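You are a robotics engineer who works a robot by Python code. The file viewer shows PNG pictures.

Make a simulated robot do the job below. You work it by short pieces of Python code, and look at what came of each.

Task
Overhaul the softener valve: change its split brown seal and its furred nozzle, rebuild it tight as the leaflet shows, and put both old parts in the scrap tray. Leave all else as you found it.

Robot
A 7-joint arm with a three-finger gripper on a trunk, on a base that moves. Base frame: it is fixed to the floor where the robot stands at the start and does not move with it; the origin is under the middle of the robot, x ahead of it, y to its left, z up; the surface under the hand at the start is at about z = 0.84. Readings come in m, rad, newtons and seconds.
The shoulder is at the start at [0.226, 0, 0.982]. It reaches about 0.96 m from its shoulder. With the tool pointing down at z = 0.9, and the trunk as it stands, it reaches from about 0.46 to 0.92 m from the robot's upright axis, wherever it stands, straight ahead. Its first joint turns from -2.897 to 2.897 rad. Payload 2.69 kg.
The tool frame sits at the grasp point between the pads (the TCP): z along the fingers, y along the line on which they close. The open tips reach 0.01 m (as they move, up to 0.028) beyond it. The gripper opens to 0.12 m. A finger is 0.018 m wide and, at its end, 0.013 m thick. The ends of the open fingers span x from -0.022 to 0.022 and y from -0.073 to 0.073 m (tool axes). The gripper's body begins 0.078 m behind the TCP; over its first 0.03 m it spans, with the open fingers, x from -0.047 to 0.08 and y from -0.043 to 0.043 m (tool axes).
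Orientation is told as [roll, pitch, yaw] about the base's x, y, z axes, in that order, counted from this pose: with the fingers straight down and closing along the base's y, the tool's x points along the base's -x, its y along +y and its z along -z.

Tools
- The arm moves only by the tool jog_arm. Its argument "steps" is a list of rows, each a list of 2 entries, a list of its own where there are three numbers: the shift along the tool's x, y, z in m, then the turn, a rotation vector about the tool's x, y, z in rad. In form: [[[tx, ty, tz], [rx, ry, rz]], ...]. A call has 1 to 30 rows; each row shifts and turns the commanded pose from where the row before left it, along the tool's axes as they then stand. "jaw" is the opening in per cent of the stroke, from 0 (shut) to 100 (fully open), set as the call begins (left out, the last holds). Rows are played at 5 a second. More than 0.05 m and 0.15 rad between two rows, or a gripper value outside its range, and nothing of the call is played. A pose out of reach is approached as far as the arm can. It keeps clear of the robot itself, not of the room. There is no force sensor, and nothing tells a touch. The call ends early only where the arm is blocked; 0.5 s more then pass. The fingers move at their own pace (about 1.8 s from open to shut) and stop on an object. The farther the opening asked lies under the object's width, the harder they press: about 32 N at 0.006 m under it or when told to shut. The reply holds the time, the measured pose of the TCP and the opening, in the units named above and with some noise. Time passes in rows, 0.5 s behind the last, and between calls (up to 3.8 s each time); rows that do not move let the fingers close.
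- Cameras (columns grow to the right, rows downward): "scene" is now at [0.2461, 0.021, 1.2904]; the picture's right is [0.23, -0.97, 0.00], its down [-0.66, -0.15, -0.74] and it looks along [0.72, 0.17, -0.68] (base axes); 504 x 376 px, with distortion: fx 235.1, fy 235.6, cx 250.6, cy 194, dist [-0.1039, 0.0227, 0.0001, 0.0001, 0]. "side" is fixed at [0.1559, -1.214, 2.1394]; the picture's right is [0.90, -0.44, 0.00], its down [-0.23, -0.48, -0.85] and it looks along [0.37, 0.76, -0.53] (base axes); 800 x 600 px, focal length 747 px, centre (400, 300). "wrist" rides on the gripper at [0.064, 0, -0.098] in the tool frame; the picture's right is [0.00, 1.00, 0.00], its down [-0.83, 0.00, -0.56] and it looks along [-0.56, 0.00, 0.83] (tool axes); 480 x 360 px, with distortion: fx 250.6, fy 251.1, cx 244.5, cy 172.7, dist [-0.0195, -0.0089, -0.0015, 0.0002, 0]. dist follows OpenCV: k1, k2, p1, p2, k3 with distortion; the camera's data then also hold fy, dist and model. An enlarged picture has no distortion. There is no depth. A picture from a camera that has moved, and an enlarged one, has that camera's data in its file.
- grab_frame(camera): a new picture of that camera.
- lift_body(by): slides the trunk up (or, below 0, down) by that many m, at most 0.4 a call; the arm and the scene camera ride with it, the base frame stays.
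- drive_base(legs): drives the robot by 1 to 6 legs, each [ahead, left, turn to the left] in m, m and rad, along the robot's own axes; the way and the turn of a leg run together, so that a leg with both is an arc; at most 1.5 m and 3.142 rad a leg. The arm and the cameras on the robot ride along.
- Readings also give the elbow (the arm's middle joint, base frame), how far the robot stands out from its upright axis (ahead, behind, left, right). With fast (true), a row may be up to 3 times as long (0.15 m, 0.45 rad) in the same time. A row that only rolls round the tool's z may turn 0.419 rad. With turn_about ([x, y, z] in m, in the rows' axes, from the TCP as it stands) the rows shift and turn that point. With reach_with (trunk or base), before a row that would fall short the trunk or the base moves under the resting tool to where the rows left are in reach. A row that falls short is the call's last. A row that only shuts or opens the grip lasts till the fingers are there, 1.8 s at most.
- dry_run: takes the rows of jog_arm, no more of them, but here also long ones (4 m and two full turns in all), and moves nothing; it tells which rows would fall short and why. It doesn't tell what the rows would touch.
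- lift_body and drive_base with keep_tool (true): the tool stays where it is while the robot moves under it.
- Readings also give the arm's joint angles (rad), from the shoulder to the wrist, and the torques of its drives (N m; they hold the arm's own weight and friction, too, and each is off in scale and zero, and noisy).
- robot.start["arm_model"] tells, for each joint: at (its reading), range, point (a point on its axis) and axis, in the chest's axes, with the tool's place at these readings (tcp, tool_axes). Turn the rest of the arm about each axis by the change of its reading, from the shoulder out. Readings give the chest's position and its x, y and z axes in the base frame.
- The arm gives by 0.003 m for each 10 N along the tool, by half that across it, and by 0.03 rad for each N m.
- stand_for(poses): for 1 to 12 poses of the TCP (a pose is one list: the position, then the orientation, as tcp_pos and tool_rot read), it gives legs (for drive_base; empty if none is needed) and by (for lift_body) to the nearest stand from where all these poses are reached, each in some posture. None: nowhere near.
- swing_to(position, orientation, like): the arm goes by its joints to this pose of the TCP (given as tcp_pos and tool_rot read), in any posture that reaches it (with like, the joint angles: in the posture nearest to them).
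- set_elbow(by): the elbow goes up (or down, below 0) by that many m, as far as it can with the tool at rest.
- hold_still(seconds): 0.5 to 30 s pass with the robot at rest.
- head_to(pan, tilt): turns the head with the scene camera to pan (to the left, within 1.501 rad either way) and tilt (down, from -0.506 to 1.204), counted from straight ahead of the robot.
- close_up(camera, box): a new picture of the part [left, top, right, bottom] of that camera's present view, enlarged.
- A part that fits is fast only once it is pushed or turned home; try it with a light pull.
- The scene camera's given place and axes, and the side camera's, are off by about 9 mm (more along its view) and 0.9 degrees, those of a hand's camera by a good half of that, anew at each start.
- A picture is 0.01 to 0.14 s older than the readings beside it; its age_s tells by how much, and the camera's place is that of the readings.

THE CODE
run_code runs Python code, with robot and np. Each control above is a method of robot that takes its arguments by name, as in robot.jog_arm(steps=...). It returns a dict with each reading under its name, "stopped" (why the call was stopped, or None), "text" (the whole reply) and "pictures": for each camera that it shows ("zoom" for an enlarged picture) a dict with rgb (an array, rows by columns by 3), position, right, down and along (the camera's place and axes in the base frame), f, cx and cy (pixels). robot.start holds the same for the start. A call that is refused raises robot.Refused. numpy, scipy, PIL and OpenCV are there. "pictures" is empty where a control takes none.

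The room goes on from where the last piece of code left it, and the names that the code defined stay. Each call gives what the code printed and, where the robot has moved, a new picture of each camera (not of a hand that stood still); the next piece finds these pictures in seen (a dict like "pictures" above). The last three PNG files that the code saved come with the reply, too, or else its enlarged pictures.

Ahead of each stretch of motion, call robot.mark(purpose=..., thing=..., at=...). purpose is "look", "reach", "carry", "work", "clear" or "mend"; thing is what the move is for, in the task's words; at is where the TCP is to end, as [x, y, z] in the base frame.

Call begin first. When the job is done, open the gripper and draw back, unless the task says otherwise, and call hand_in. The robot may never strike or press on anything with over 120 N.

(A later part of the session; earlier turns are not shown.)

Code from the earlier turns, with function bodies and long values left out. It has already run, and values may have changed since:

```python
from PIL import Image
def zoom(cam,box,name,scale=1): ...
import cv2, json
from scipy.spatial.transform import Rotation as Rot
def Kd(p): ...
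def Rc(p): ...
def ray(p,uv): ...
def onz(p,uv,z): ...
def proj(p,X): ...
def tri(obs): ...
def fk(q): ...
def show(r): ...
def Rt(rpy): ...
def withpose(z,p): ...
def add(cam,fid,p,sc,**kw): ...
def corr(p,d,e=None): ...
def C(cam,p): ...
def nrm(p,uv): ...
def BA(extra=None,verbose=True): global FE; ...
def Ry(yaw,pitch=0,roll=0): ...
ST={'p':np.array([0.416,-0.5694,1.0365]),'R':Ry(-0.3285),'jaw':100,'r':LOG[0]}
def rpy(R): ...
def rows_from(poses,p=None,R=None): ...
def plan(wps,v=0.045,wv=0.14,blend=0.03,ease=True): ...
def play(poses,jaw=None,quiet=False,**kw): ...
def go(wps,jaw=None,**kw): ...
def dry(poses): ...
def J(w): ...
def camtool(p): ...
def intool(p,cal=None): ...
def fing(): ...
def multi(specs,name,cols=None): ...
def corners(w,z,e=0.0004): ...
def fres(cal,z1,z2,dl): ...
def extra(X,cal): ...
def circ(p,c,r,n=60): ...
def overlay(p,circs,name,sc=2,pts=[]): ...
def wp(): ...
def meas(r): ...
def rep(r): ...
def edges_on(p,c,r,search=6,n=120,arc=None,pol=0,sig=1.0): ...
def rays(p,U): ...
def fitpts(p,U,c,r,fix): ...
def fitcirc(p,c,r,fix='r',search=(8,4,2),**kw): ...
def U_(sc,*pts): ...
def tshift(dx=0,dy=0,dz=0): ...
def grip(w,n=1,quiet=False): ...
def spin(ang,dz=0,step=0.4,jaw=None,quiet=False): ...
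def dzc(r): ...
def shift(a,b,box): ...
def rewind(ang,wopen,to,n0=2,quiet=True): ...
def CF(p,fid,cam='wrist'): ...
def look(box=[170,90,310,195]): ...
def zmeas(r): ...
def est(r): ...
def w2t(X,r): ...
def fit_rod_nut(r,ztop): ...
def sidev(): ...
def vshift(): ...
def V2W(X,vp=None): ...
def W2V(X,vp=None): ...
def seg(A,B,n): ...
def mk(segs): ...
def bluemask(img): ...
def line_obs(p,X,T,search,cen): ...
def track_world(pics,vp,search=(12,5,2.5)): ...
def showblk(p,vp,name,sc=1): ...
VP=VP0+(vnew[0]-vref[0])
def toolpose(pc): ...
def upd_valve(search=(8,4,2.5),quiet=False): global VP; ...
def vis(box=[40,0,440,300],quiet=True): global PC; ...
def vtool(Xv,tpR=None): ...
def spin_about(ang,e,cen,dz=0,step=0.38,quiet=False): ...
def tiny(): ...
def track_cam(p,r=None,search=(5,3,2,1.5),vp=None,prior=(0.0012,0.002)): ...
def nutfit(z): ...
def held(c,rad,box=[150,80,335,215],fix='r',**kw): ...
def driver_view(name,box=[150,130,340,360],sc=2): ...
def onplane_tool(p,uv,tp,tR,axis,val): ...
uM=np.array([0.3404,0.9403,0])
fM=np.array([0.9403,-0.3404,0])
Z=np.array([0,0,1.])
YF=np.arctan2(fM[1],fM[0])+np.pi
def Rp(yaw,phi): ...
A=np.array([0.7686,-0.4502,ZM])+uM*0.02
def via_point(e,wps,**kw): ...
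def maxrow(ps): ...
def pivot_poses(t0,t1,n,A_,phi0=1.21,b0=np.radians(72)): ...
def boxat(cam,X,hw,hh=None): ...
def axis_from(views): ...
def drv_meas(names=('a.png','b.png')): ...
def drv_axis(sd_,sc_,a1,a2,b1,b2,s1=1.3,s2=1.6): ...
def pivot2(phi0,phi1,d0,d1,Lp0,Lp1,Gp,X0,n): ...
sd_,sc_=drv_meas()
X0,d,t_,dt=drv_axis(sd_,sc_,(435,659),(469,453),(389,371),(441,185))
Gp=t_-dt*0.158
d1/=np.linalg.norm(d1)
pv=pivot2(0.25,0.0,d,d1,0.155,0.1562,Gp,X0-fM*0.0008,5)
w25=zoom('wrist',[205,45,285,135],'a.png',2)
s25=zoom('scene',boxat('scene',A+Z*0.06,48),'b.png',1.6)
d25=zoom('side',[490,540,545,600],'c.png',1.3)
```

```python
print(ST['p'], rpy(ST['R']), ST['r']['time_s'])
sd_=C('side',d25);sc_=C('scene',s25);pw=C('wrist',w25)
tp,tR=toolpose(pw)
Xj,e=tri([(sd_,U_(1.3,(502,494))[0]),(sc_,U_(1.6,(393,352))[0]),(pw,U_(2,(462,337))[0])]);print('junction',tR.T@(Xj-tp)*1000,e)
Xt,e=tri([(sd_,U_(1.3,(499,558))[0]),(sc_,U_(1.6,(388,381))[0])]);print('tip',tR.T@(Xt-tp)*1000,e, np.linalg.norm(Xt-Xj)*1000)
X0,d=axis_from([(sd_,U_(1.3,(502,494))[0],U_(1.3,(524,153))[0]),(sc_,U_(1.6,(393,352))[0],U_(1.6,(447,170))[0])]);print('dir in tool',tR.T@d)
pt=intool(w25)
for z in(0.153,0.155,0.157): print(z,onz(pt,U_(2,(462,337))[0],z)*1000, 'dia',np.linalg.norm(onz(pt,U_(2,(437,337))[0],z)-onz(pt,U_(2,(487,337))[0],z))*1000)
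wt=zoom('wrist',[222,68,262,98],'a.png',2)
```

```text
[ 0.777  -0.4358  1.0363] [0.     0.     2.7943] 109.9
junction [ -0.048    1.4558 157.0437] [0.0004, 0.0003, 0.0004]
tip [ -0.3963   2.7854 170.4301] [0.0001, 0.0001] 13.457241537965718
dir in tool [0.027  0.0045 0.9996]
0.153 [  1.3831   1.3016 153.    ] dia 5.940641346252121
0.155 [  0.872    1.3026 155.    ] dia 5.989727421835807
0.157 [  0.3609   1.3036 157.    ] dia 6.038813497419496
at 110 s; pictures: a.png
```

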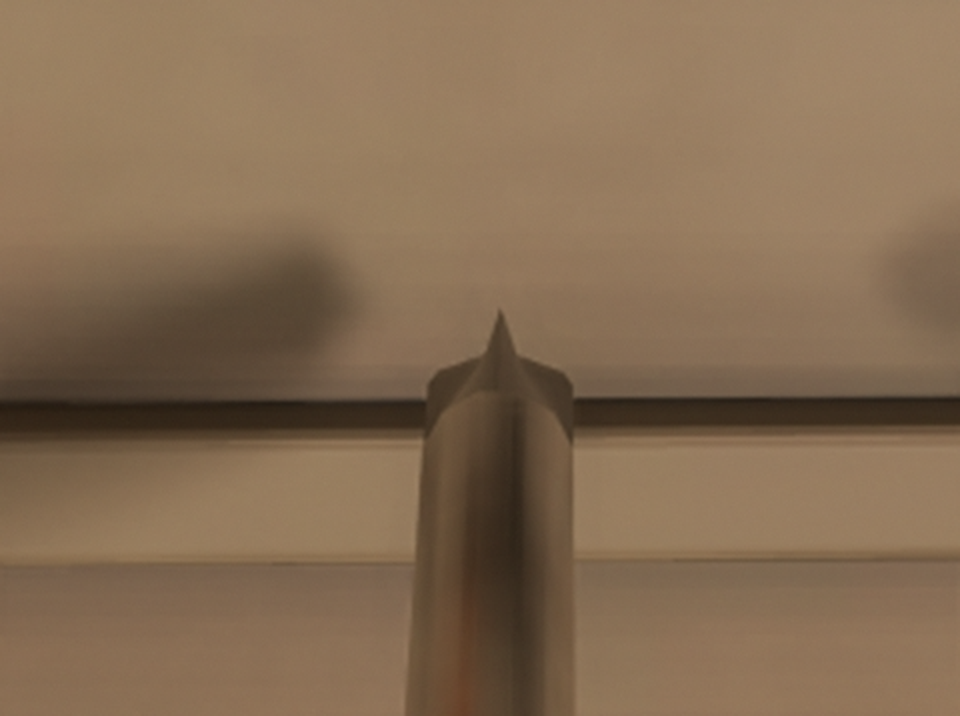

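```python
TIPZ=0.1705
TIP=onz(intool(wt),U_(2,(500,350))[0],TIPZ);print(TIP*1000)
upd_valve()
SA=np.array([0,-0.045,0.9088]);SB=np.array([0,0.045,0.9088])
YS=VP[2]+np.pi/2;RS=Ry(YS)
sA=V2W(SA)
robot.mark(purpose='carry',thing='screwdriver to the right screw',at=(sA+Z*(TIPZ+0.008)).tolist())
ps=via_point(TIP,[(np.array([0.775,-0.40,0.935]),Ry(2.6),0.03),(V2W([0,-0.11,0.965]),Ry(YS+0.25)),(sA+Z*0.04,RS,0.035),(sA+Z*0.008+[-0.001,0.0005,0],RS,0.015)],wv=0.145,blend=0.02)
print(maxrow(ps));dry(ps);r=play(ps)
def tipzoom(name='a.png',sc=2,box=[214,58,270,100]): return zoom('wrist',box,name,sc)
w26=tipzoom()
s26=zoom('scene',boxat('scene',sA+Z*0.005,30),'b.png',1.6)
d26=zoom('side',boxat('side',sA+Z*0.005,40),'c.png',1)
```

```text
[  1.3235   1.4106 170.5   ]
valve [ 0.7889 -0.0094 -0.4283] moved [0.  0.1 0.6] 134 0.27
(np.float64(0.033), np.float64(0.136), 17)
every row is in reach
t 113.6 cmd [ 0.771  -0.0492  1.0873] rpy [0.    0.    1.143] w 0.0312 | tcp-cmd [ 1.  -0.3  0. ] [-0. -3. -1.] cam-cmd [2.5 0.2 0.4] [-1. -4. -1.]
   q [-1.347  1.929  1.178  1.463  1.227  1.972  1.414] tau [-0.27 19.22 -8.59 -2.78 -0.37 -0.11 -0.05]
at 114 s; pictures: scene, wrist, side, a.png, b.png, c.png
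```

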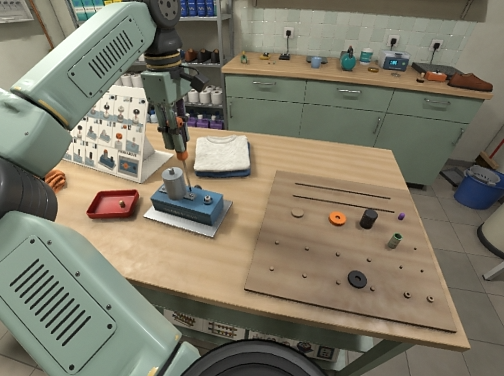

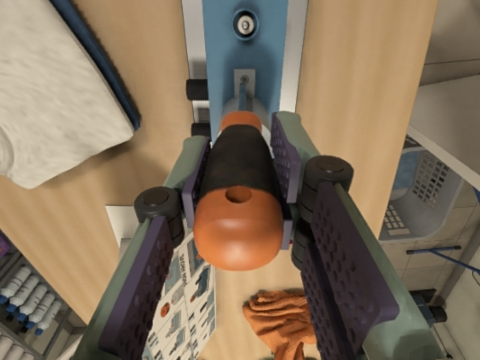

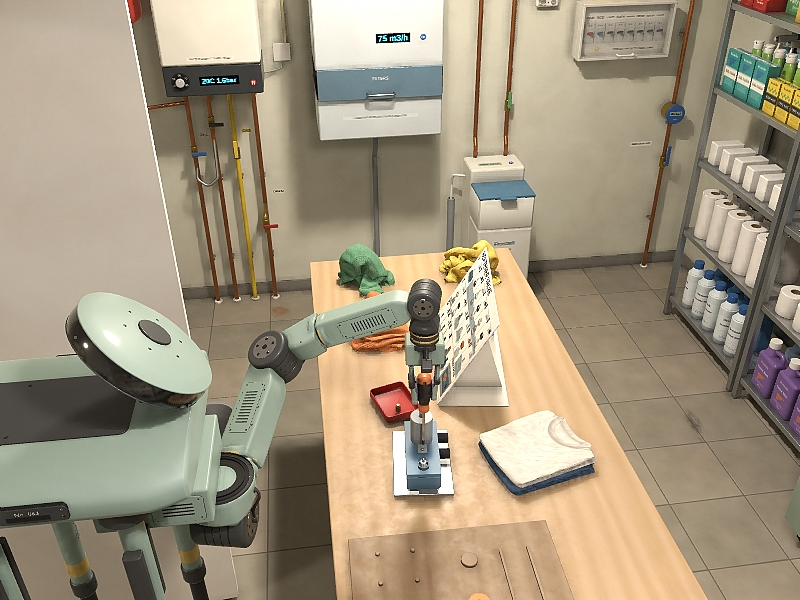

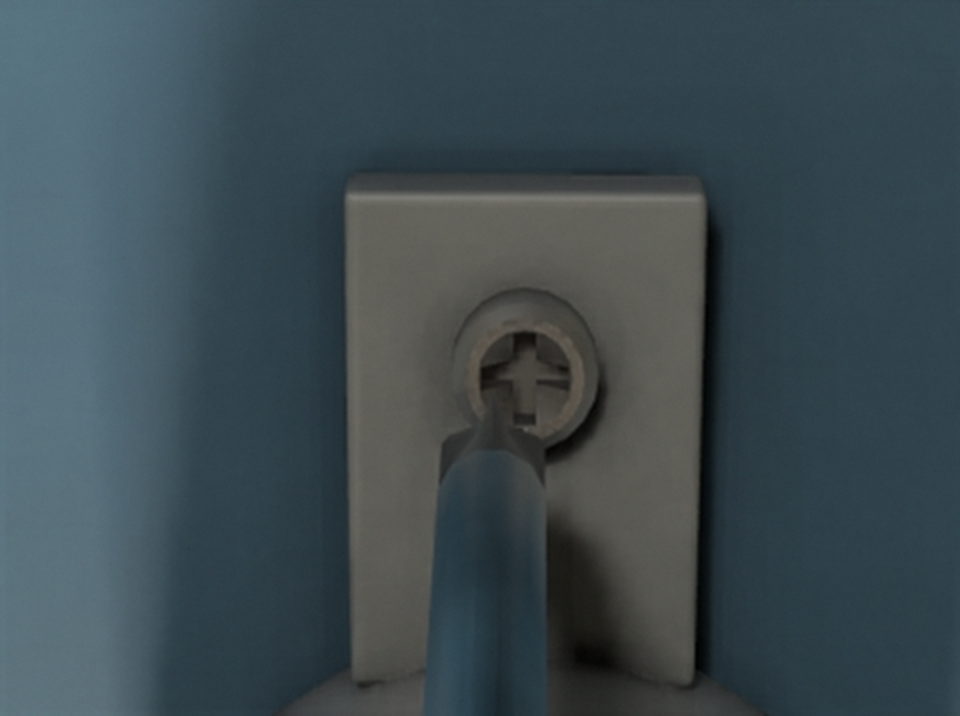

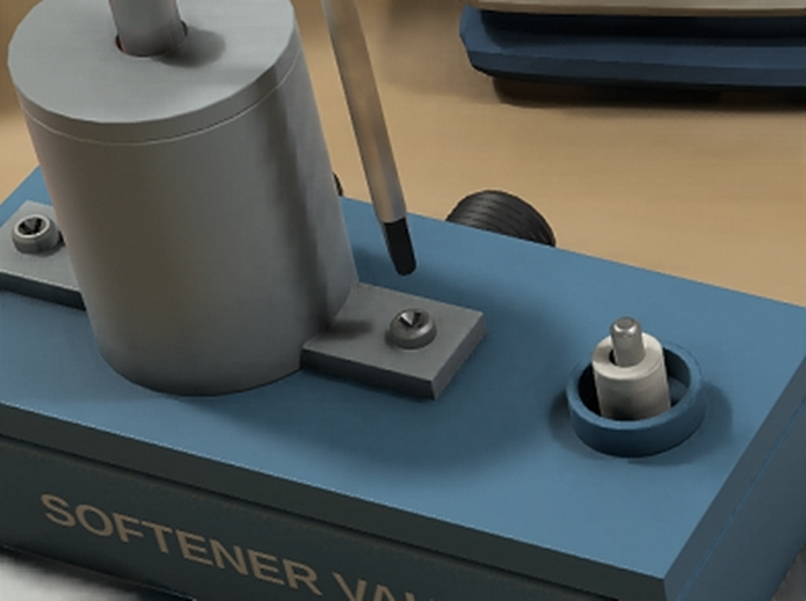

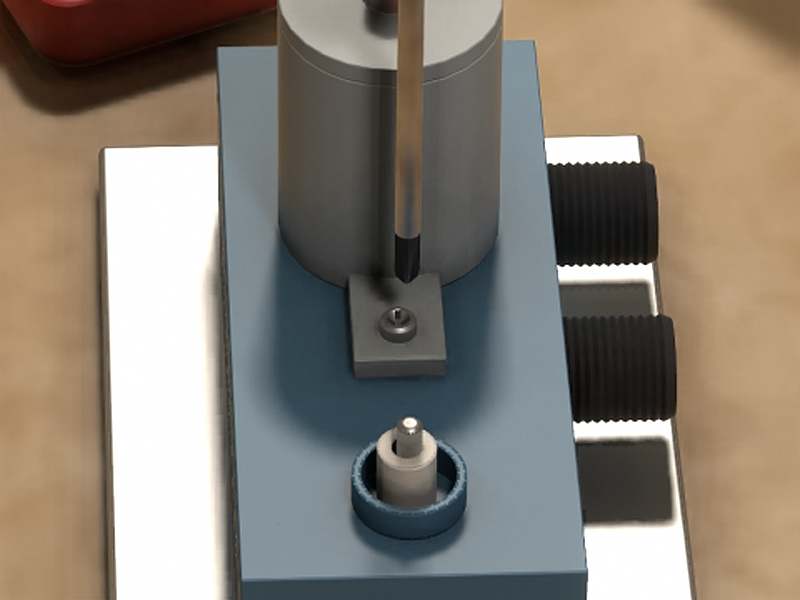

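```python
pt=intool(w26);zt=zmeas(r)-0.9088
c=onz(pt,U_(2,(526,379))[0],zt);print('recess',c*1000,'tip',onz(pt,U_(2,(495,421))[0],TIPZ)*1000)
print(fitcirc(pt,c,0.0027,'z',search=(3,2)))
print('by block',vtool(SA)*1000)
# cross-check with the standing cameras
Xt,e1=tri([(C('side',d26),(406,283)),(C('scene',s26),U_(1.6,(408,275))[0])]);Xs,e2=tri([(C('side',d26),(398,316)),(C('scene',s26),U_(1.6,(410,318))[0])])
print('screw-tip in tool by side+head',ST['R'].T@(Xs-Xt)*1000,e1,e2)
tiny()
```

```text
recess [  1.8583   3.3466 178.7196] tip [  1.352   1.458 170.5  ]
(array([0.0018, 0.0033, 0.1787]), np.float64(0.0028323546187444247), np.float64(0.041))
by block [  2.666    2.9632 178.1672]
screw-tip in tool by side+head [-0.4544  1.735  10.566 ] [0.0001, 0.0001] [0.0002, 0.0002]
at 114 s; pictures: z.png
```

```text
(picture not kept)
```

```python
p1=tshift(0.0002,0.0018)
robot.mark(purpose='work',thing='right screw (undo)',at=[p1[0],p1[1],1.075])
r=go([(p1-Z*0.004,RS,0.004),(p1-Z*0.0135,RS,0.003)],blend=0.001)
def three(X,names=('a.png','b.png','c.png')):
    a=robot.close_up(camera='wrist',box=[222,64,262,94])['pictures']['zoom'];b=robot.close_up(camera='scene',box=boxat('scene',X,21))['pictures']['zoom'];c=robot.close_up(camera='side',box=boxat('side',X,34))['pictures']['zoom']
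    f=lambda p,box,sc:np.array(Image.fromarray(p['rgb']).crop(box).resize((480,540),Image.LANCZOS))
    Image.fromarray(np.hstack([f(a,(80,0,400,360),1.5),f(b,(152,75,352,300),2.4),f(c,(300,187,500,412),2.4)])).save('a.png');return a,b,c
v3=three(sA+Z*0.003)
```

```text
t 115.2 cmd [ 0.7693 -0.0487  1.0738] rpy [0.    0.    1.143] w 0.0312 | tcp-cmd [ 2.8 -0.3  0.6] [ 1. -3. -1.] cam-cmd [1.1 0.3 0.6] [-1. -3.  1.]
   q [-1.382  1.963  1.244  1.499  1.18   1.897  1.422] tau [-0.13 16.79 -7.11 -2.1  -0.42 -0.23  0.05]
at 115 s; pictures: scene, wrist, side, a.png
```

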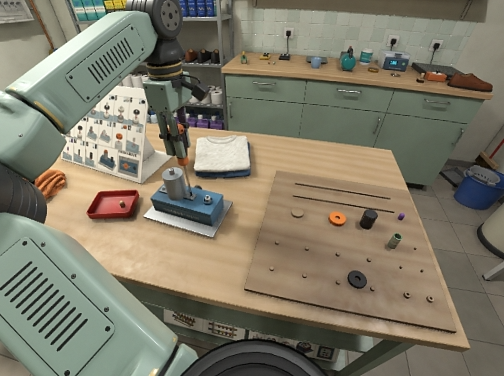

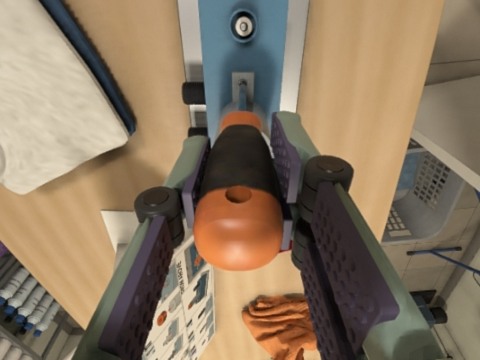

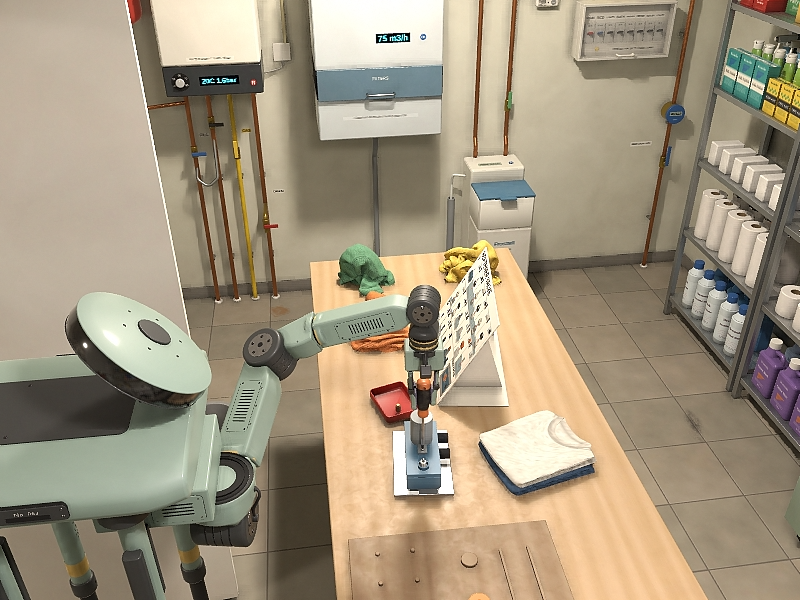

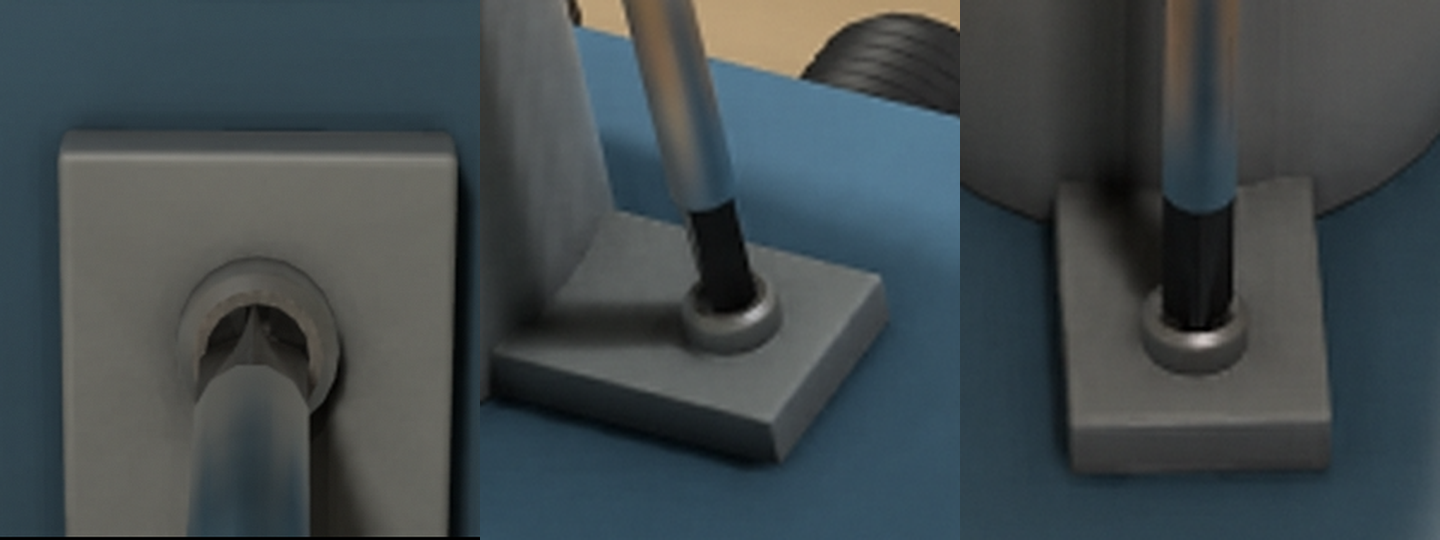

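```python
TIP=np.array([0.0013,0.0014,TIPZ])
def tipcen(): return (ST['p']+ST['R']@np.r_[TIP[:2],0])[:2]
def dturn(ang,dz=0,step=0.38,cen=None,pre=[],quiet=False):
    """roll about the driver's tip, anticlockwise from above if ang>0"""
    p,R=(pre[-1] if pre else (ST['p'],ST['R']));n=int(np.ceil(abs(ang)/step));e=np.r_[TIP[:2],0]
    c0=p+R@e;c1=c0+Z*dz
    if cen is not None: c1[:2]=cen
    ps=list(pre)
    for i in range(n):
        Ri=R@Rot.from_rotvec([0,0,-ang*(i+1)/n]).as_matrix();ps.append((c0+(c1-c0)*(i+1)/n-Ri@e,Ri))
    return ps
ps=dturn(0.9,step=0.15,pre=[(ST['p']-Z*0.003,ST['R'])])
r=play(ps);upd_valve();v3=three(sA+Z*0.003)
```

```text
t 117.0 cmd [ 0.7682 -0.0475  1.0708] rpy [0.    0.    2.043] w 0.0312 | tcp-cmd [ 1.1 -1.1  4.5] [ 2. -4. -6.] cam-cmd [ 0.7 -0.2  4.2] [ 4. -6. -8.]
   q [-1.398  1.991  1.267  1.506  1.154  1.873  0.543] tau [-0.11 15.09 -5.18 -2.15 -0.49  0.11  0.01]
valve [ 0.7889 -0.0093 -0.4287] moved [ 0.   0.1 -0.5] 205 0.45
at 117 s; pictures: scene, wrist, side, a.png
```

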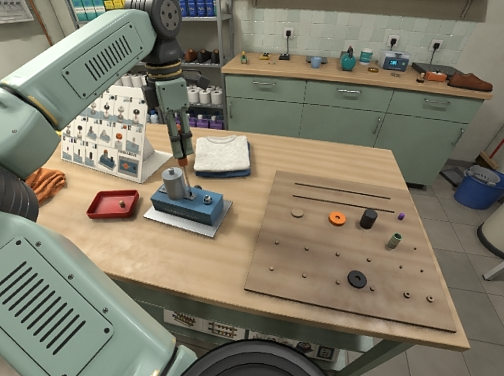

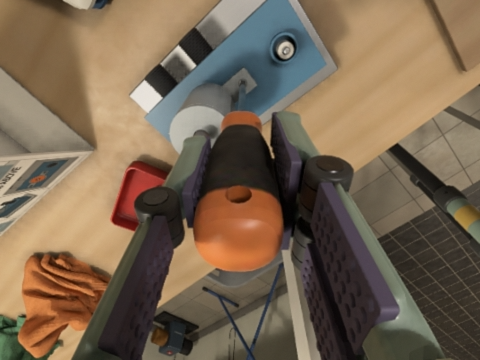

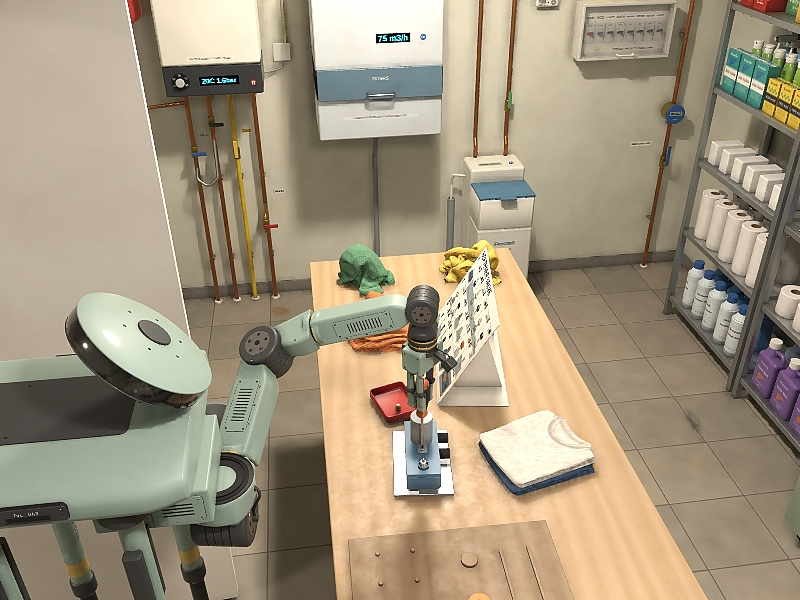

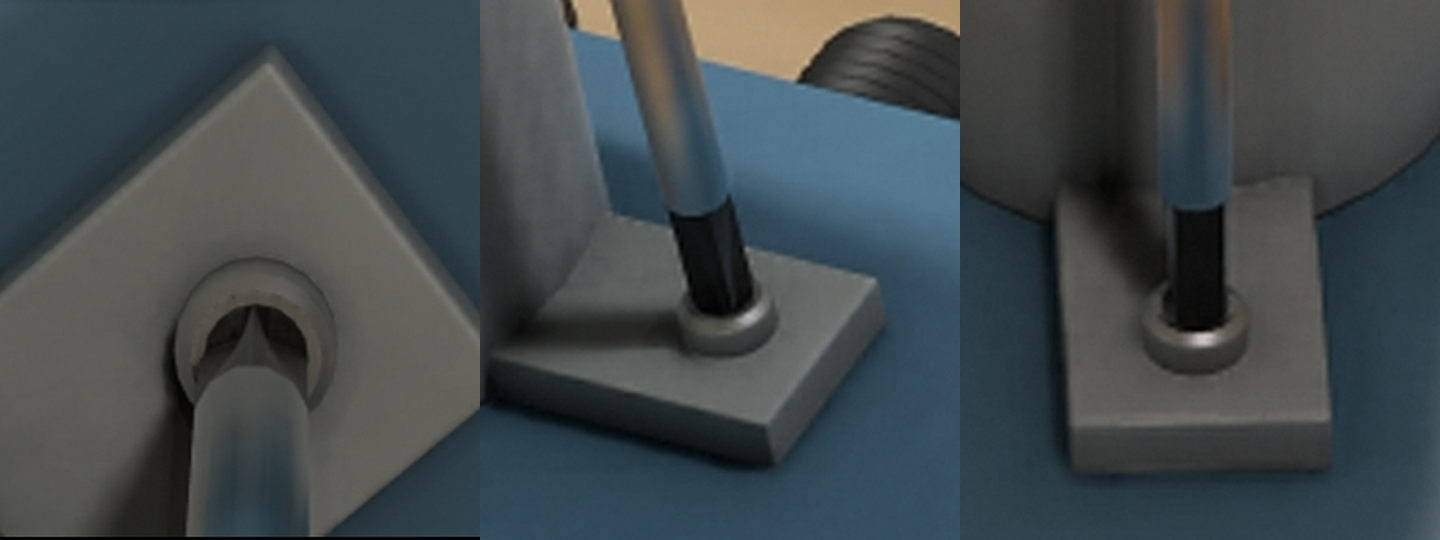

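```python
def play_roll(ps,**kw):
    try: return play(ps,**kw)
    except robot.Refused as ex:
        print('refused',ex);raise
ps=dturn(3.42,dz=0.0015)
r=play_roll(ps);upd_valve();v3=three(sA+Z*0.003)
```

```text
t 119.2 cmd [ 0.7674 -0.0512  1.0723] rpy [ 0.     0.    -0.821] w 0.0312 | tcp-cmd [ 1.6 -0.5  2.7] [-2. -5. -8.] cam-cmd [ 2.6 -0.3  2.8] [-2. -4. -7.]
   q [-1.396  1.995  1.269  1.508  1.147  1.869 -2.885] tau [-0.97 16.08 -5.74 -1.95 -0.45  0.17 -0.01]
valve [ 0.7889 -0.0093 -0.4288] moved [-0.  0. -0.] 205 0.46
at 119 s; pictures: scene, wrist, side, a.png
```

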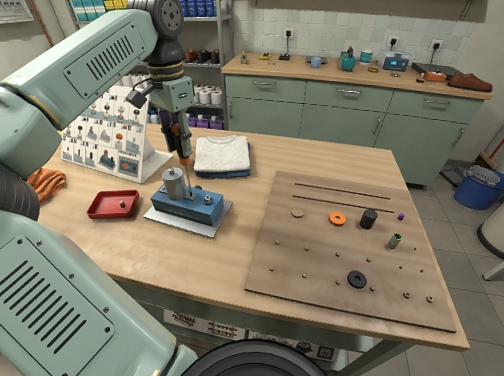

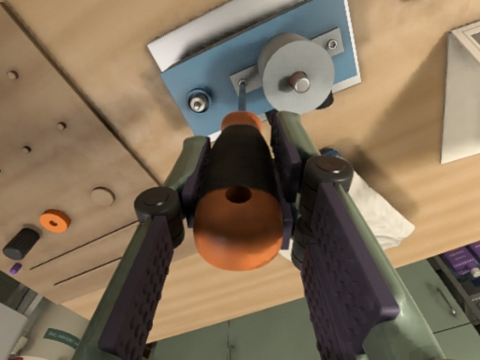

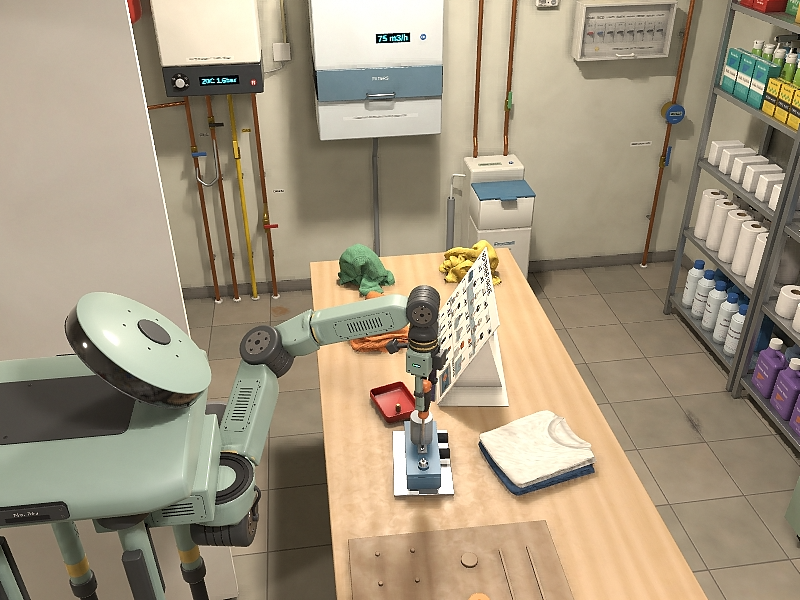

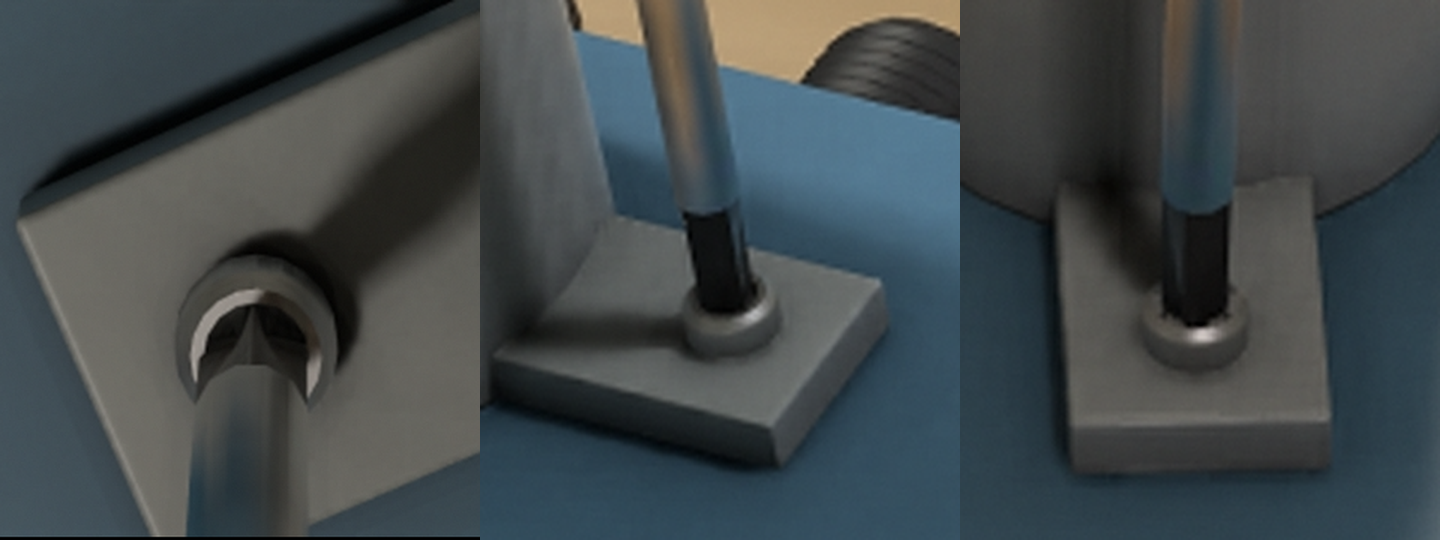

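```python
CENA=tipcen();print(CENA)
ZSEAT=zmeas(r);print(ZSEAT)
ps=dturn(-3*np.pi/2,step=0.4,pre=[(np.r_[ST['p'][:2],1.078],ST['R']),(np.r_[ST['p'][:2],1.0835],ST['R'])])
r=play_roll(ps);v3=three(sA+Z*0.003)
```

```text
[ 0.7675 -0.0493]
1.075037072660177
t 122.4 cmd [ 0.7694 -0.0494  1.0835] rpy [0.   0.   0.75] w 0.0312 | tcp-cmd [1.4 0.1 1.1] [-1.  2. -0.] cam-cmd [ 2.  -1.3  0.4] [-1.  1. -2.]
   q [-1.36   1.936  1.196  1.48   1.211  1.955  1.805] tau [-0.42 18.73 -8.11 -2.6  -0.4  -0.03 -0.07]
at 122 s; pictures: scene, wrist, side, a.png
```

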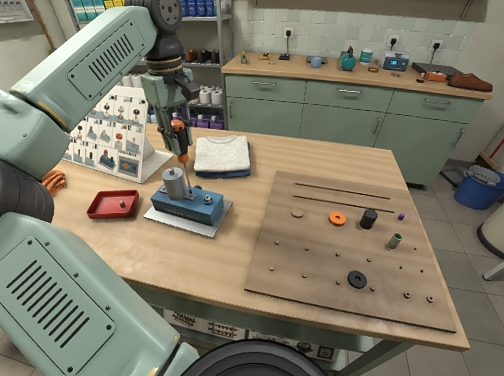

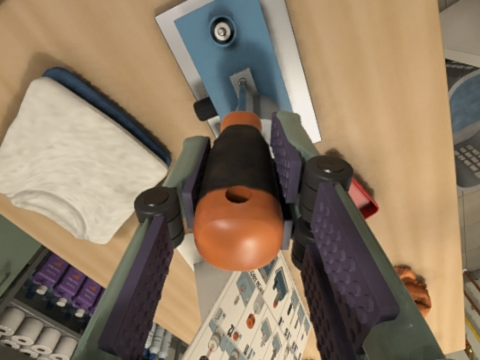

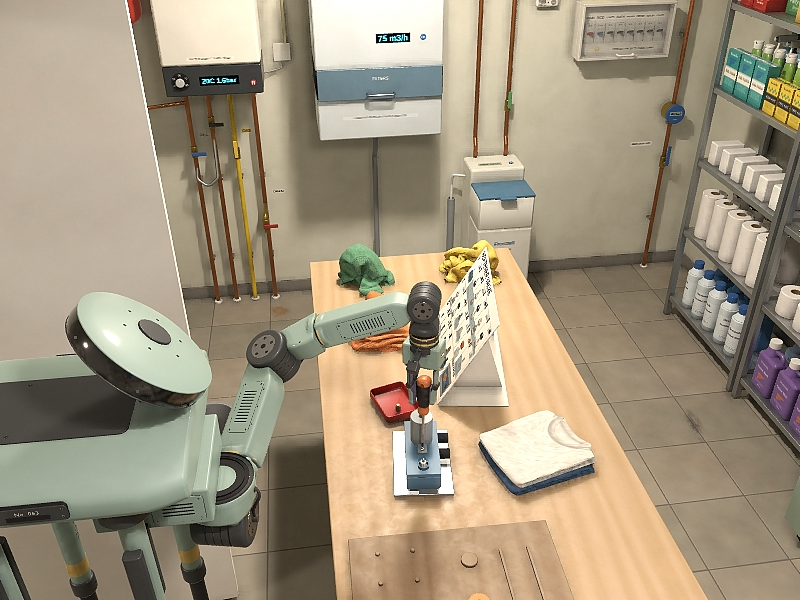

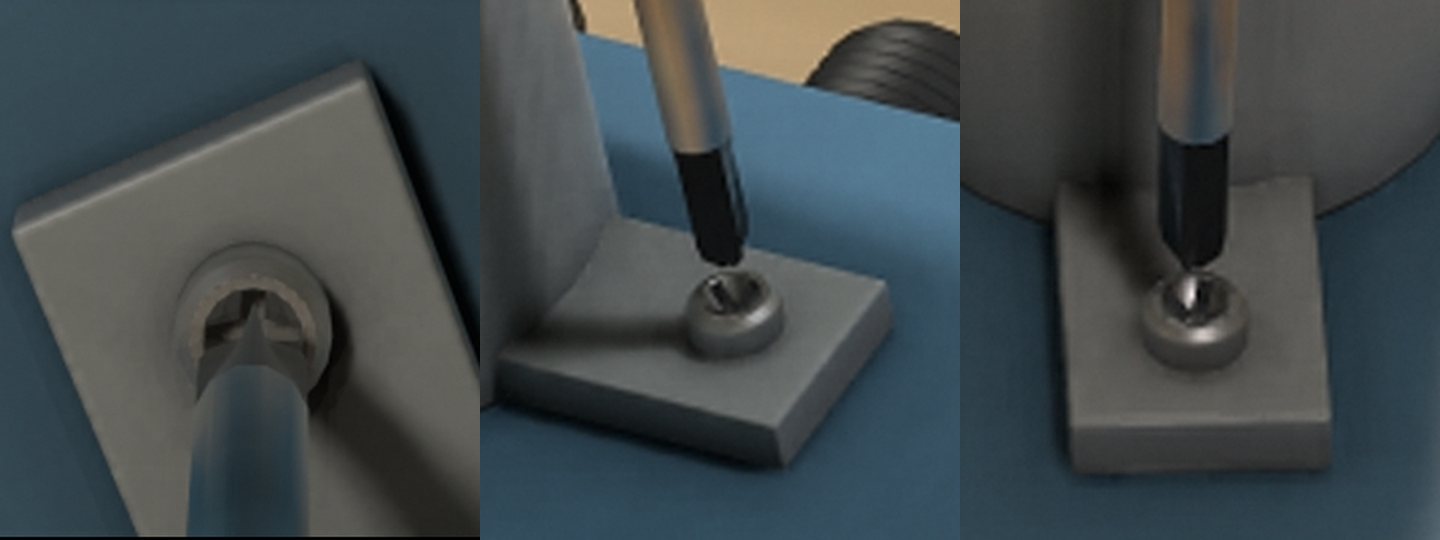

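```python
STRIP=[]
def snap(X,cam='side',label=''):
    p=robot.close_up(camera=cam,box=boxat(cam,X,34 if cam=='side' else 21))['pictures']['zoom'];H,W=p['rgb'].shape[:2]
    hw,hh=(45,70) if cam=='side' else (40,62)
    im=np.array(Image.fromarray(p['rgb']).crop((W//2-hw,H//2-hh,W//2+hw,H//2+hh)).resize((270,420),Image.LANCZOS))
    cv2.putText(im,label,(5,20),cv2.FONT_HERSHEY_SIMPLEX,0.6,(255,255,0),2)
    for y in range(0,420,20): im[y,:8]=(0,255,0)
    STRIP.append(im);Image.fromarray(np.hstack(STRIP[-5:])).save('b.png');return p
def stroke(X,ang,zin,zout,dz=0.0005,last=False,label='',cam='side'):
    R_=ST['R'];xy=ST['p'][:2]
    pre=[(np.r_[xy,(ST['p'][2]+zin)/2+0.001],R_),(np.r_[xy,zin+0.002],R_),(np.r_[xy,zin],R_)]
    r=play(dturn(ang,dz=dz,pre=pre),quiet=True);r['cam']=meas(r)
    print(label,'end z',round(zmeas(r),4),'dz',round(dzc(r)*1000,1),'tau',np.array(r['joint torques']),'q7',r['joint angles'][6],'lag',round(Rot.from_matrix(est(r)[1]@ST['R'].T).as_rotvec()[2],3))
    snap(X,cam,label+' in')
    if last: return r
    xy=ST['p'][:2];R_=ST['R']
    r=play(dturn(-np.sign(ang)*3*np.pi/2,step=0.4,pre=[(np.r_[xy,zout-0.005],R_),(np.r_[xy,zout],R_)]),quiet=True);r['cam']=meas(r)
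    snap(X,cam,label+' out');return r
XA=sA+Z*0.003
snap(XA,label='0.69 out')
r=stroke(XA,3*np.pi/2,1.0725,1.084,label='1.44')
r=stroke(XA,3*np.pi/2,1.073,1.0845,label='2.19')
v3=three(XA)
```

```text
1.44 end z 1.0763 dz 3.3 tau [-0.51 16.16 -5.6  -2.55 -0.55  0.21 -0.07] q7 -2.89 lag -0.003
2.19 end z 1.077 dz 3.5 tau [-0.51 14.95 -5.74 -2.61 -0.8   0.03 -0.1 ] q7 -2.885 lag -0.007
at 136 s; pictures: scene, wrist, side, b.png, a.png
```

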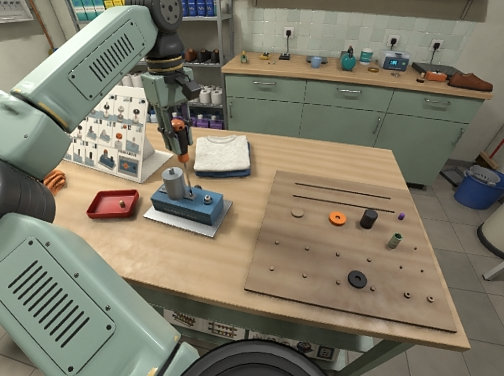

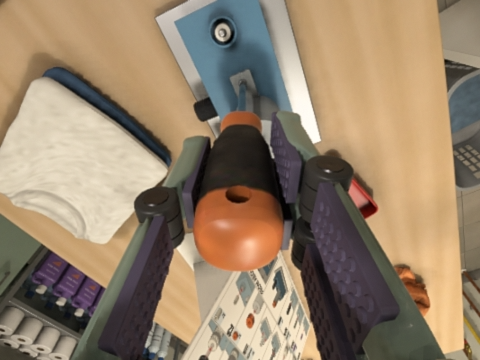

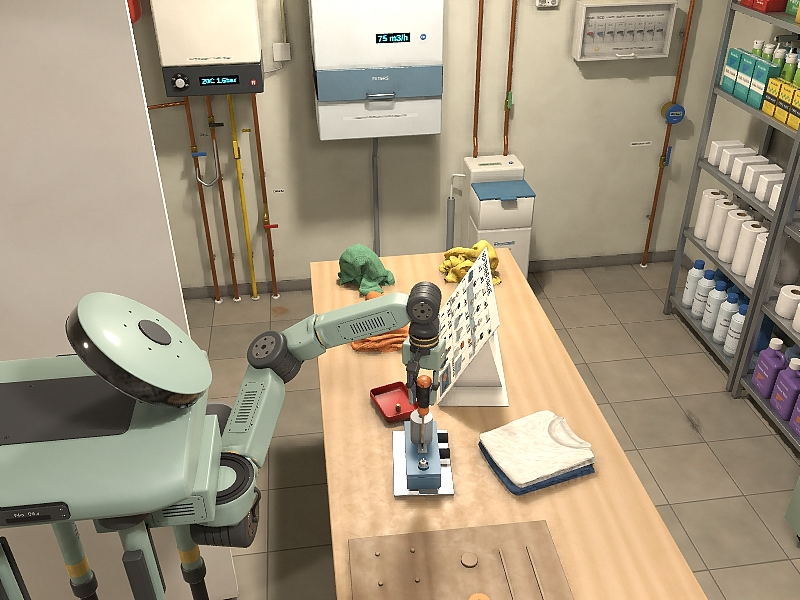

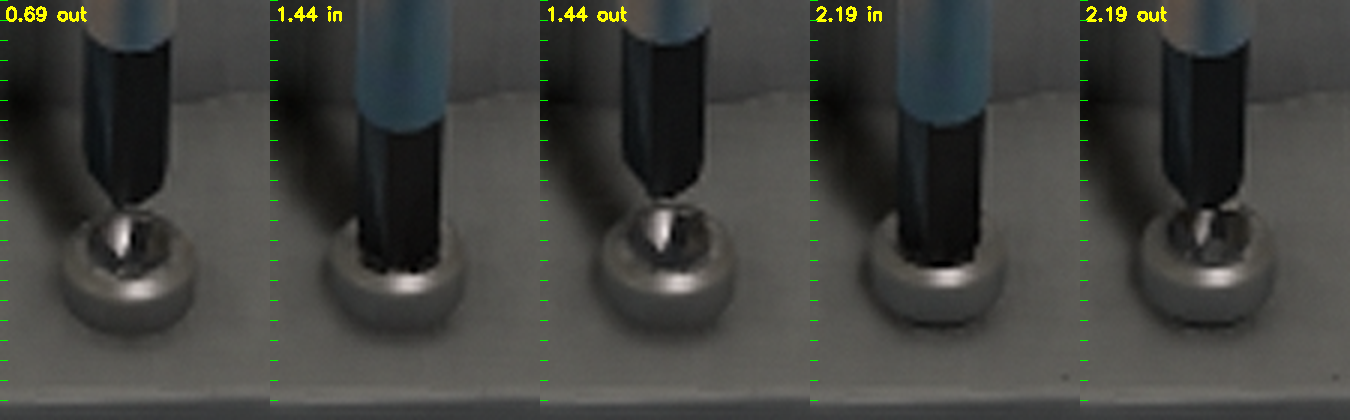

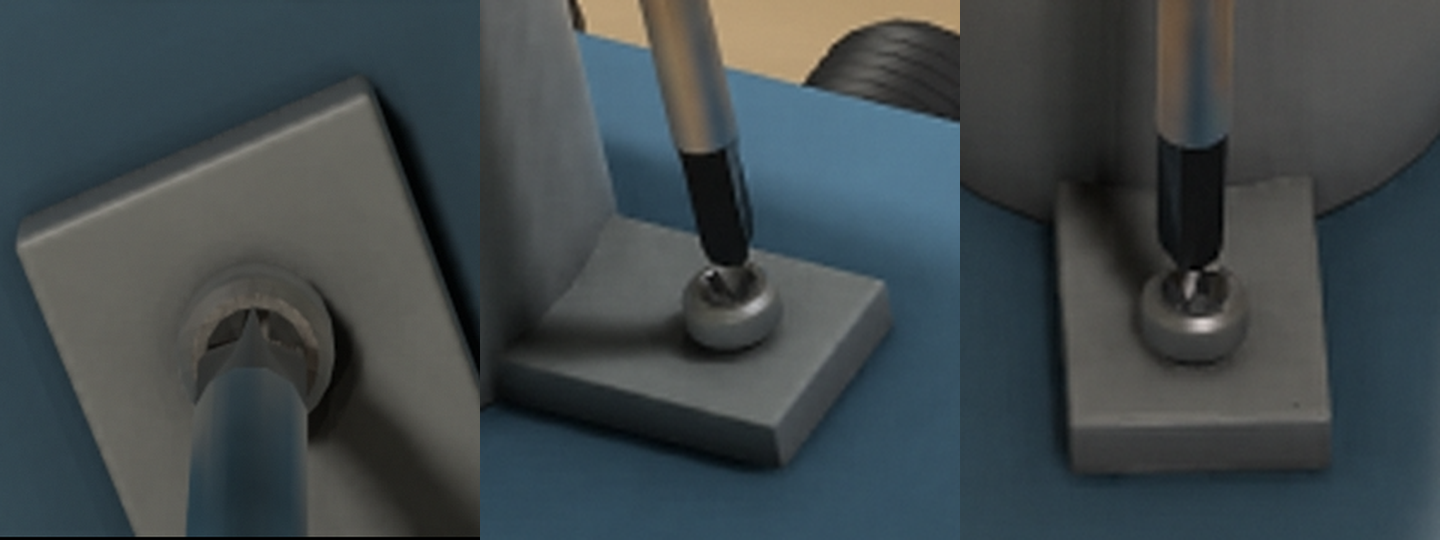

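```python
def headshift(a,b):
    ga=np.float32(cv2.cvtColor(a,cv2.COLOR_RGB2GRAY));gb=np.float32(cv2.cvtColor(b,cv2.COLOR_RGB2GRAY))
    y0=HEADY[0];t=ga[y0-3:y0+42,62:196];res=cv2.matchTemplate(gb[max(0,y0-140):y0+110,35:225],t,cv2.TM_CCOEFF_NORMED)
    _,m,_,loc=cv2.minMaxLoc(res);return loc[0]+35-62,loc[1]+max(0,y0-140)-(y0-3),round(m,2)
HEADY=[280]
print([headshift(STRIP[0],s_) for s_ in STRIP])
def strokes(X,n,turns,zin,cam='side'):
    for k in range(n):
        ref=STRIP[-1];turns+=0.75
        r=stroke(X,3*np.pi/2,zin,zin+0.012,last=True,label='%.2f'%turns,cam=cam);zin+=0.0005
        dx,dy,m=headshift(ref,STRIP[-1]);print('   head shift px',dx,dy,m);HEADY[0]+=dy
        if dy>-2 or m<0.7: return turns,zin,'stopped rising'
        ref=STRIP[-1];xy=ST['p'][:2];R_=ST['R']
        r=play([(np.r_[xy,zin+0.0065],R_),(np.r_[xy,zin+0.0115],R_)],quiet=True);snap(X,cam,'%.2f up'%turns)
        dx,dy,m=headshift(ref,STRIP[-1]);print('   after lift',dx,dy,m)
        if abs(dy)>3 or m<0.7: return turns,zin,'moved on lift'
        r=play(dturn(-3*np.pi/2,step=0.4),quiet=True);r['cam']=meas(r)
    return turns,zin,'go on'
HEADY=[270]
turns,zin,why=strokes(XA,3,2.19,1.0735);print(turns,zin,why)
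v3=three(XA)
```

```text
[(0, 0, 1.0), (0, -5, 0.97), (0, -6, 0.98), (-1, -11, 0.95), (0, -12, 0.97)]
2.94 end z 1.0768 dz 2.8 tau [-0.32 15.26 -5.32 -1.77 -0.54  0.2  -0.05] q7 -2.887 lag -0.005
   head shift px 0 -6 0.99
   after lift 0 -1 0.99
3.69 end z 1.078 dz 3.5 tau [-0.34 14.78 -4.   -1.6  -0.54  0.33 -0.07] q7 -2.889 lag -0.011
   head shift px 0 -6 1.0
   after lift 0 -1 1.0
4.44 end z 1.0801 dz 5.1 tau [-0.44 12.38 -2.54 -0.56 -0.94  0.28 -0.11] q7 -2.887 lag -0.006
   head shift px 3 -7 0.98
   after lift -2 4 0.98
4.4399999999999995 1.0749999999999997 moved on lift
at 156 s; pictures: scene, wrist, side, b.png, a.png
```

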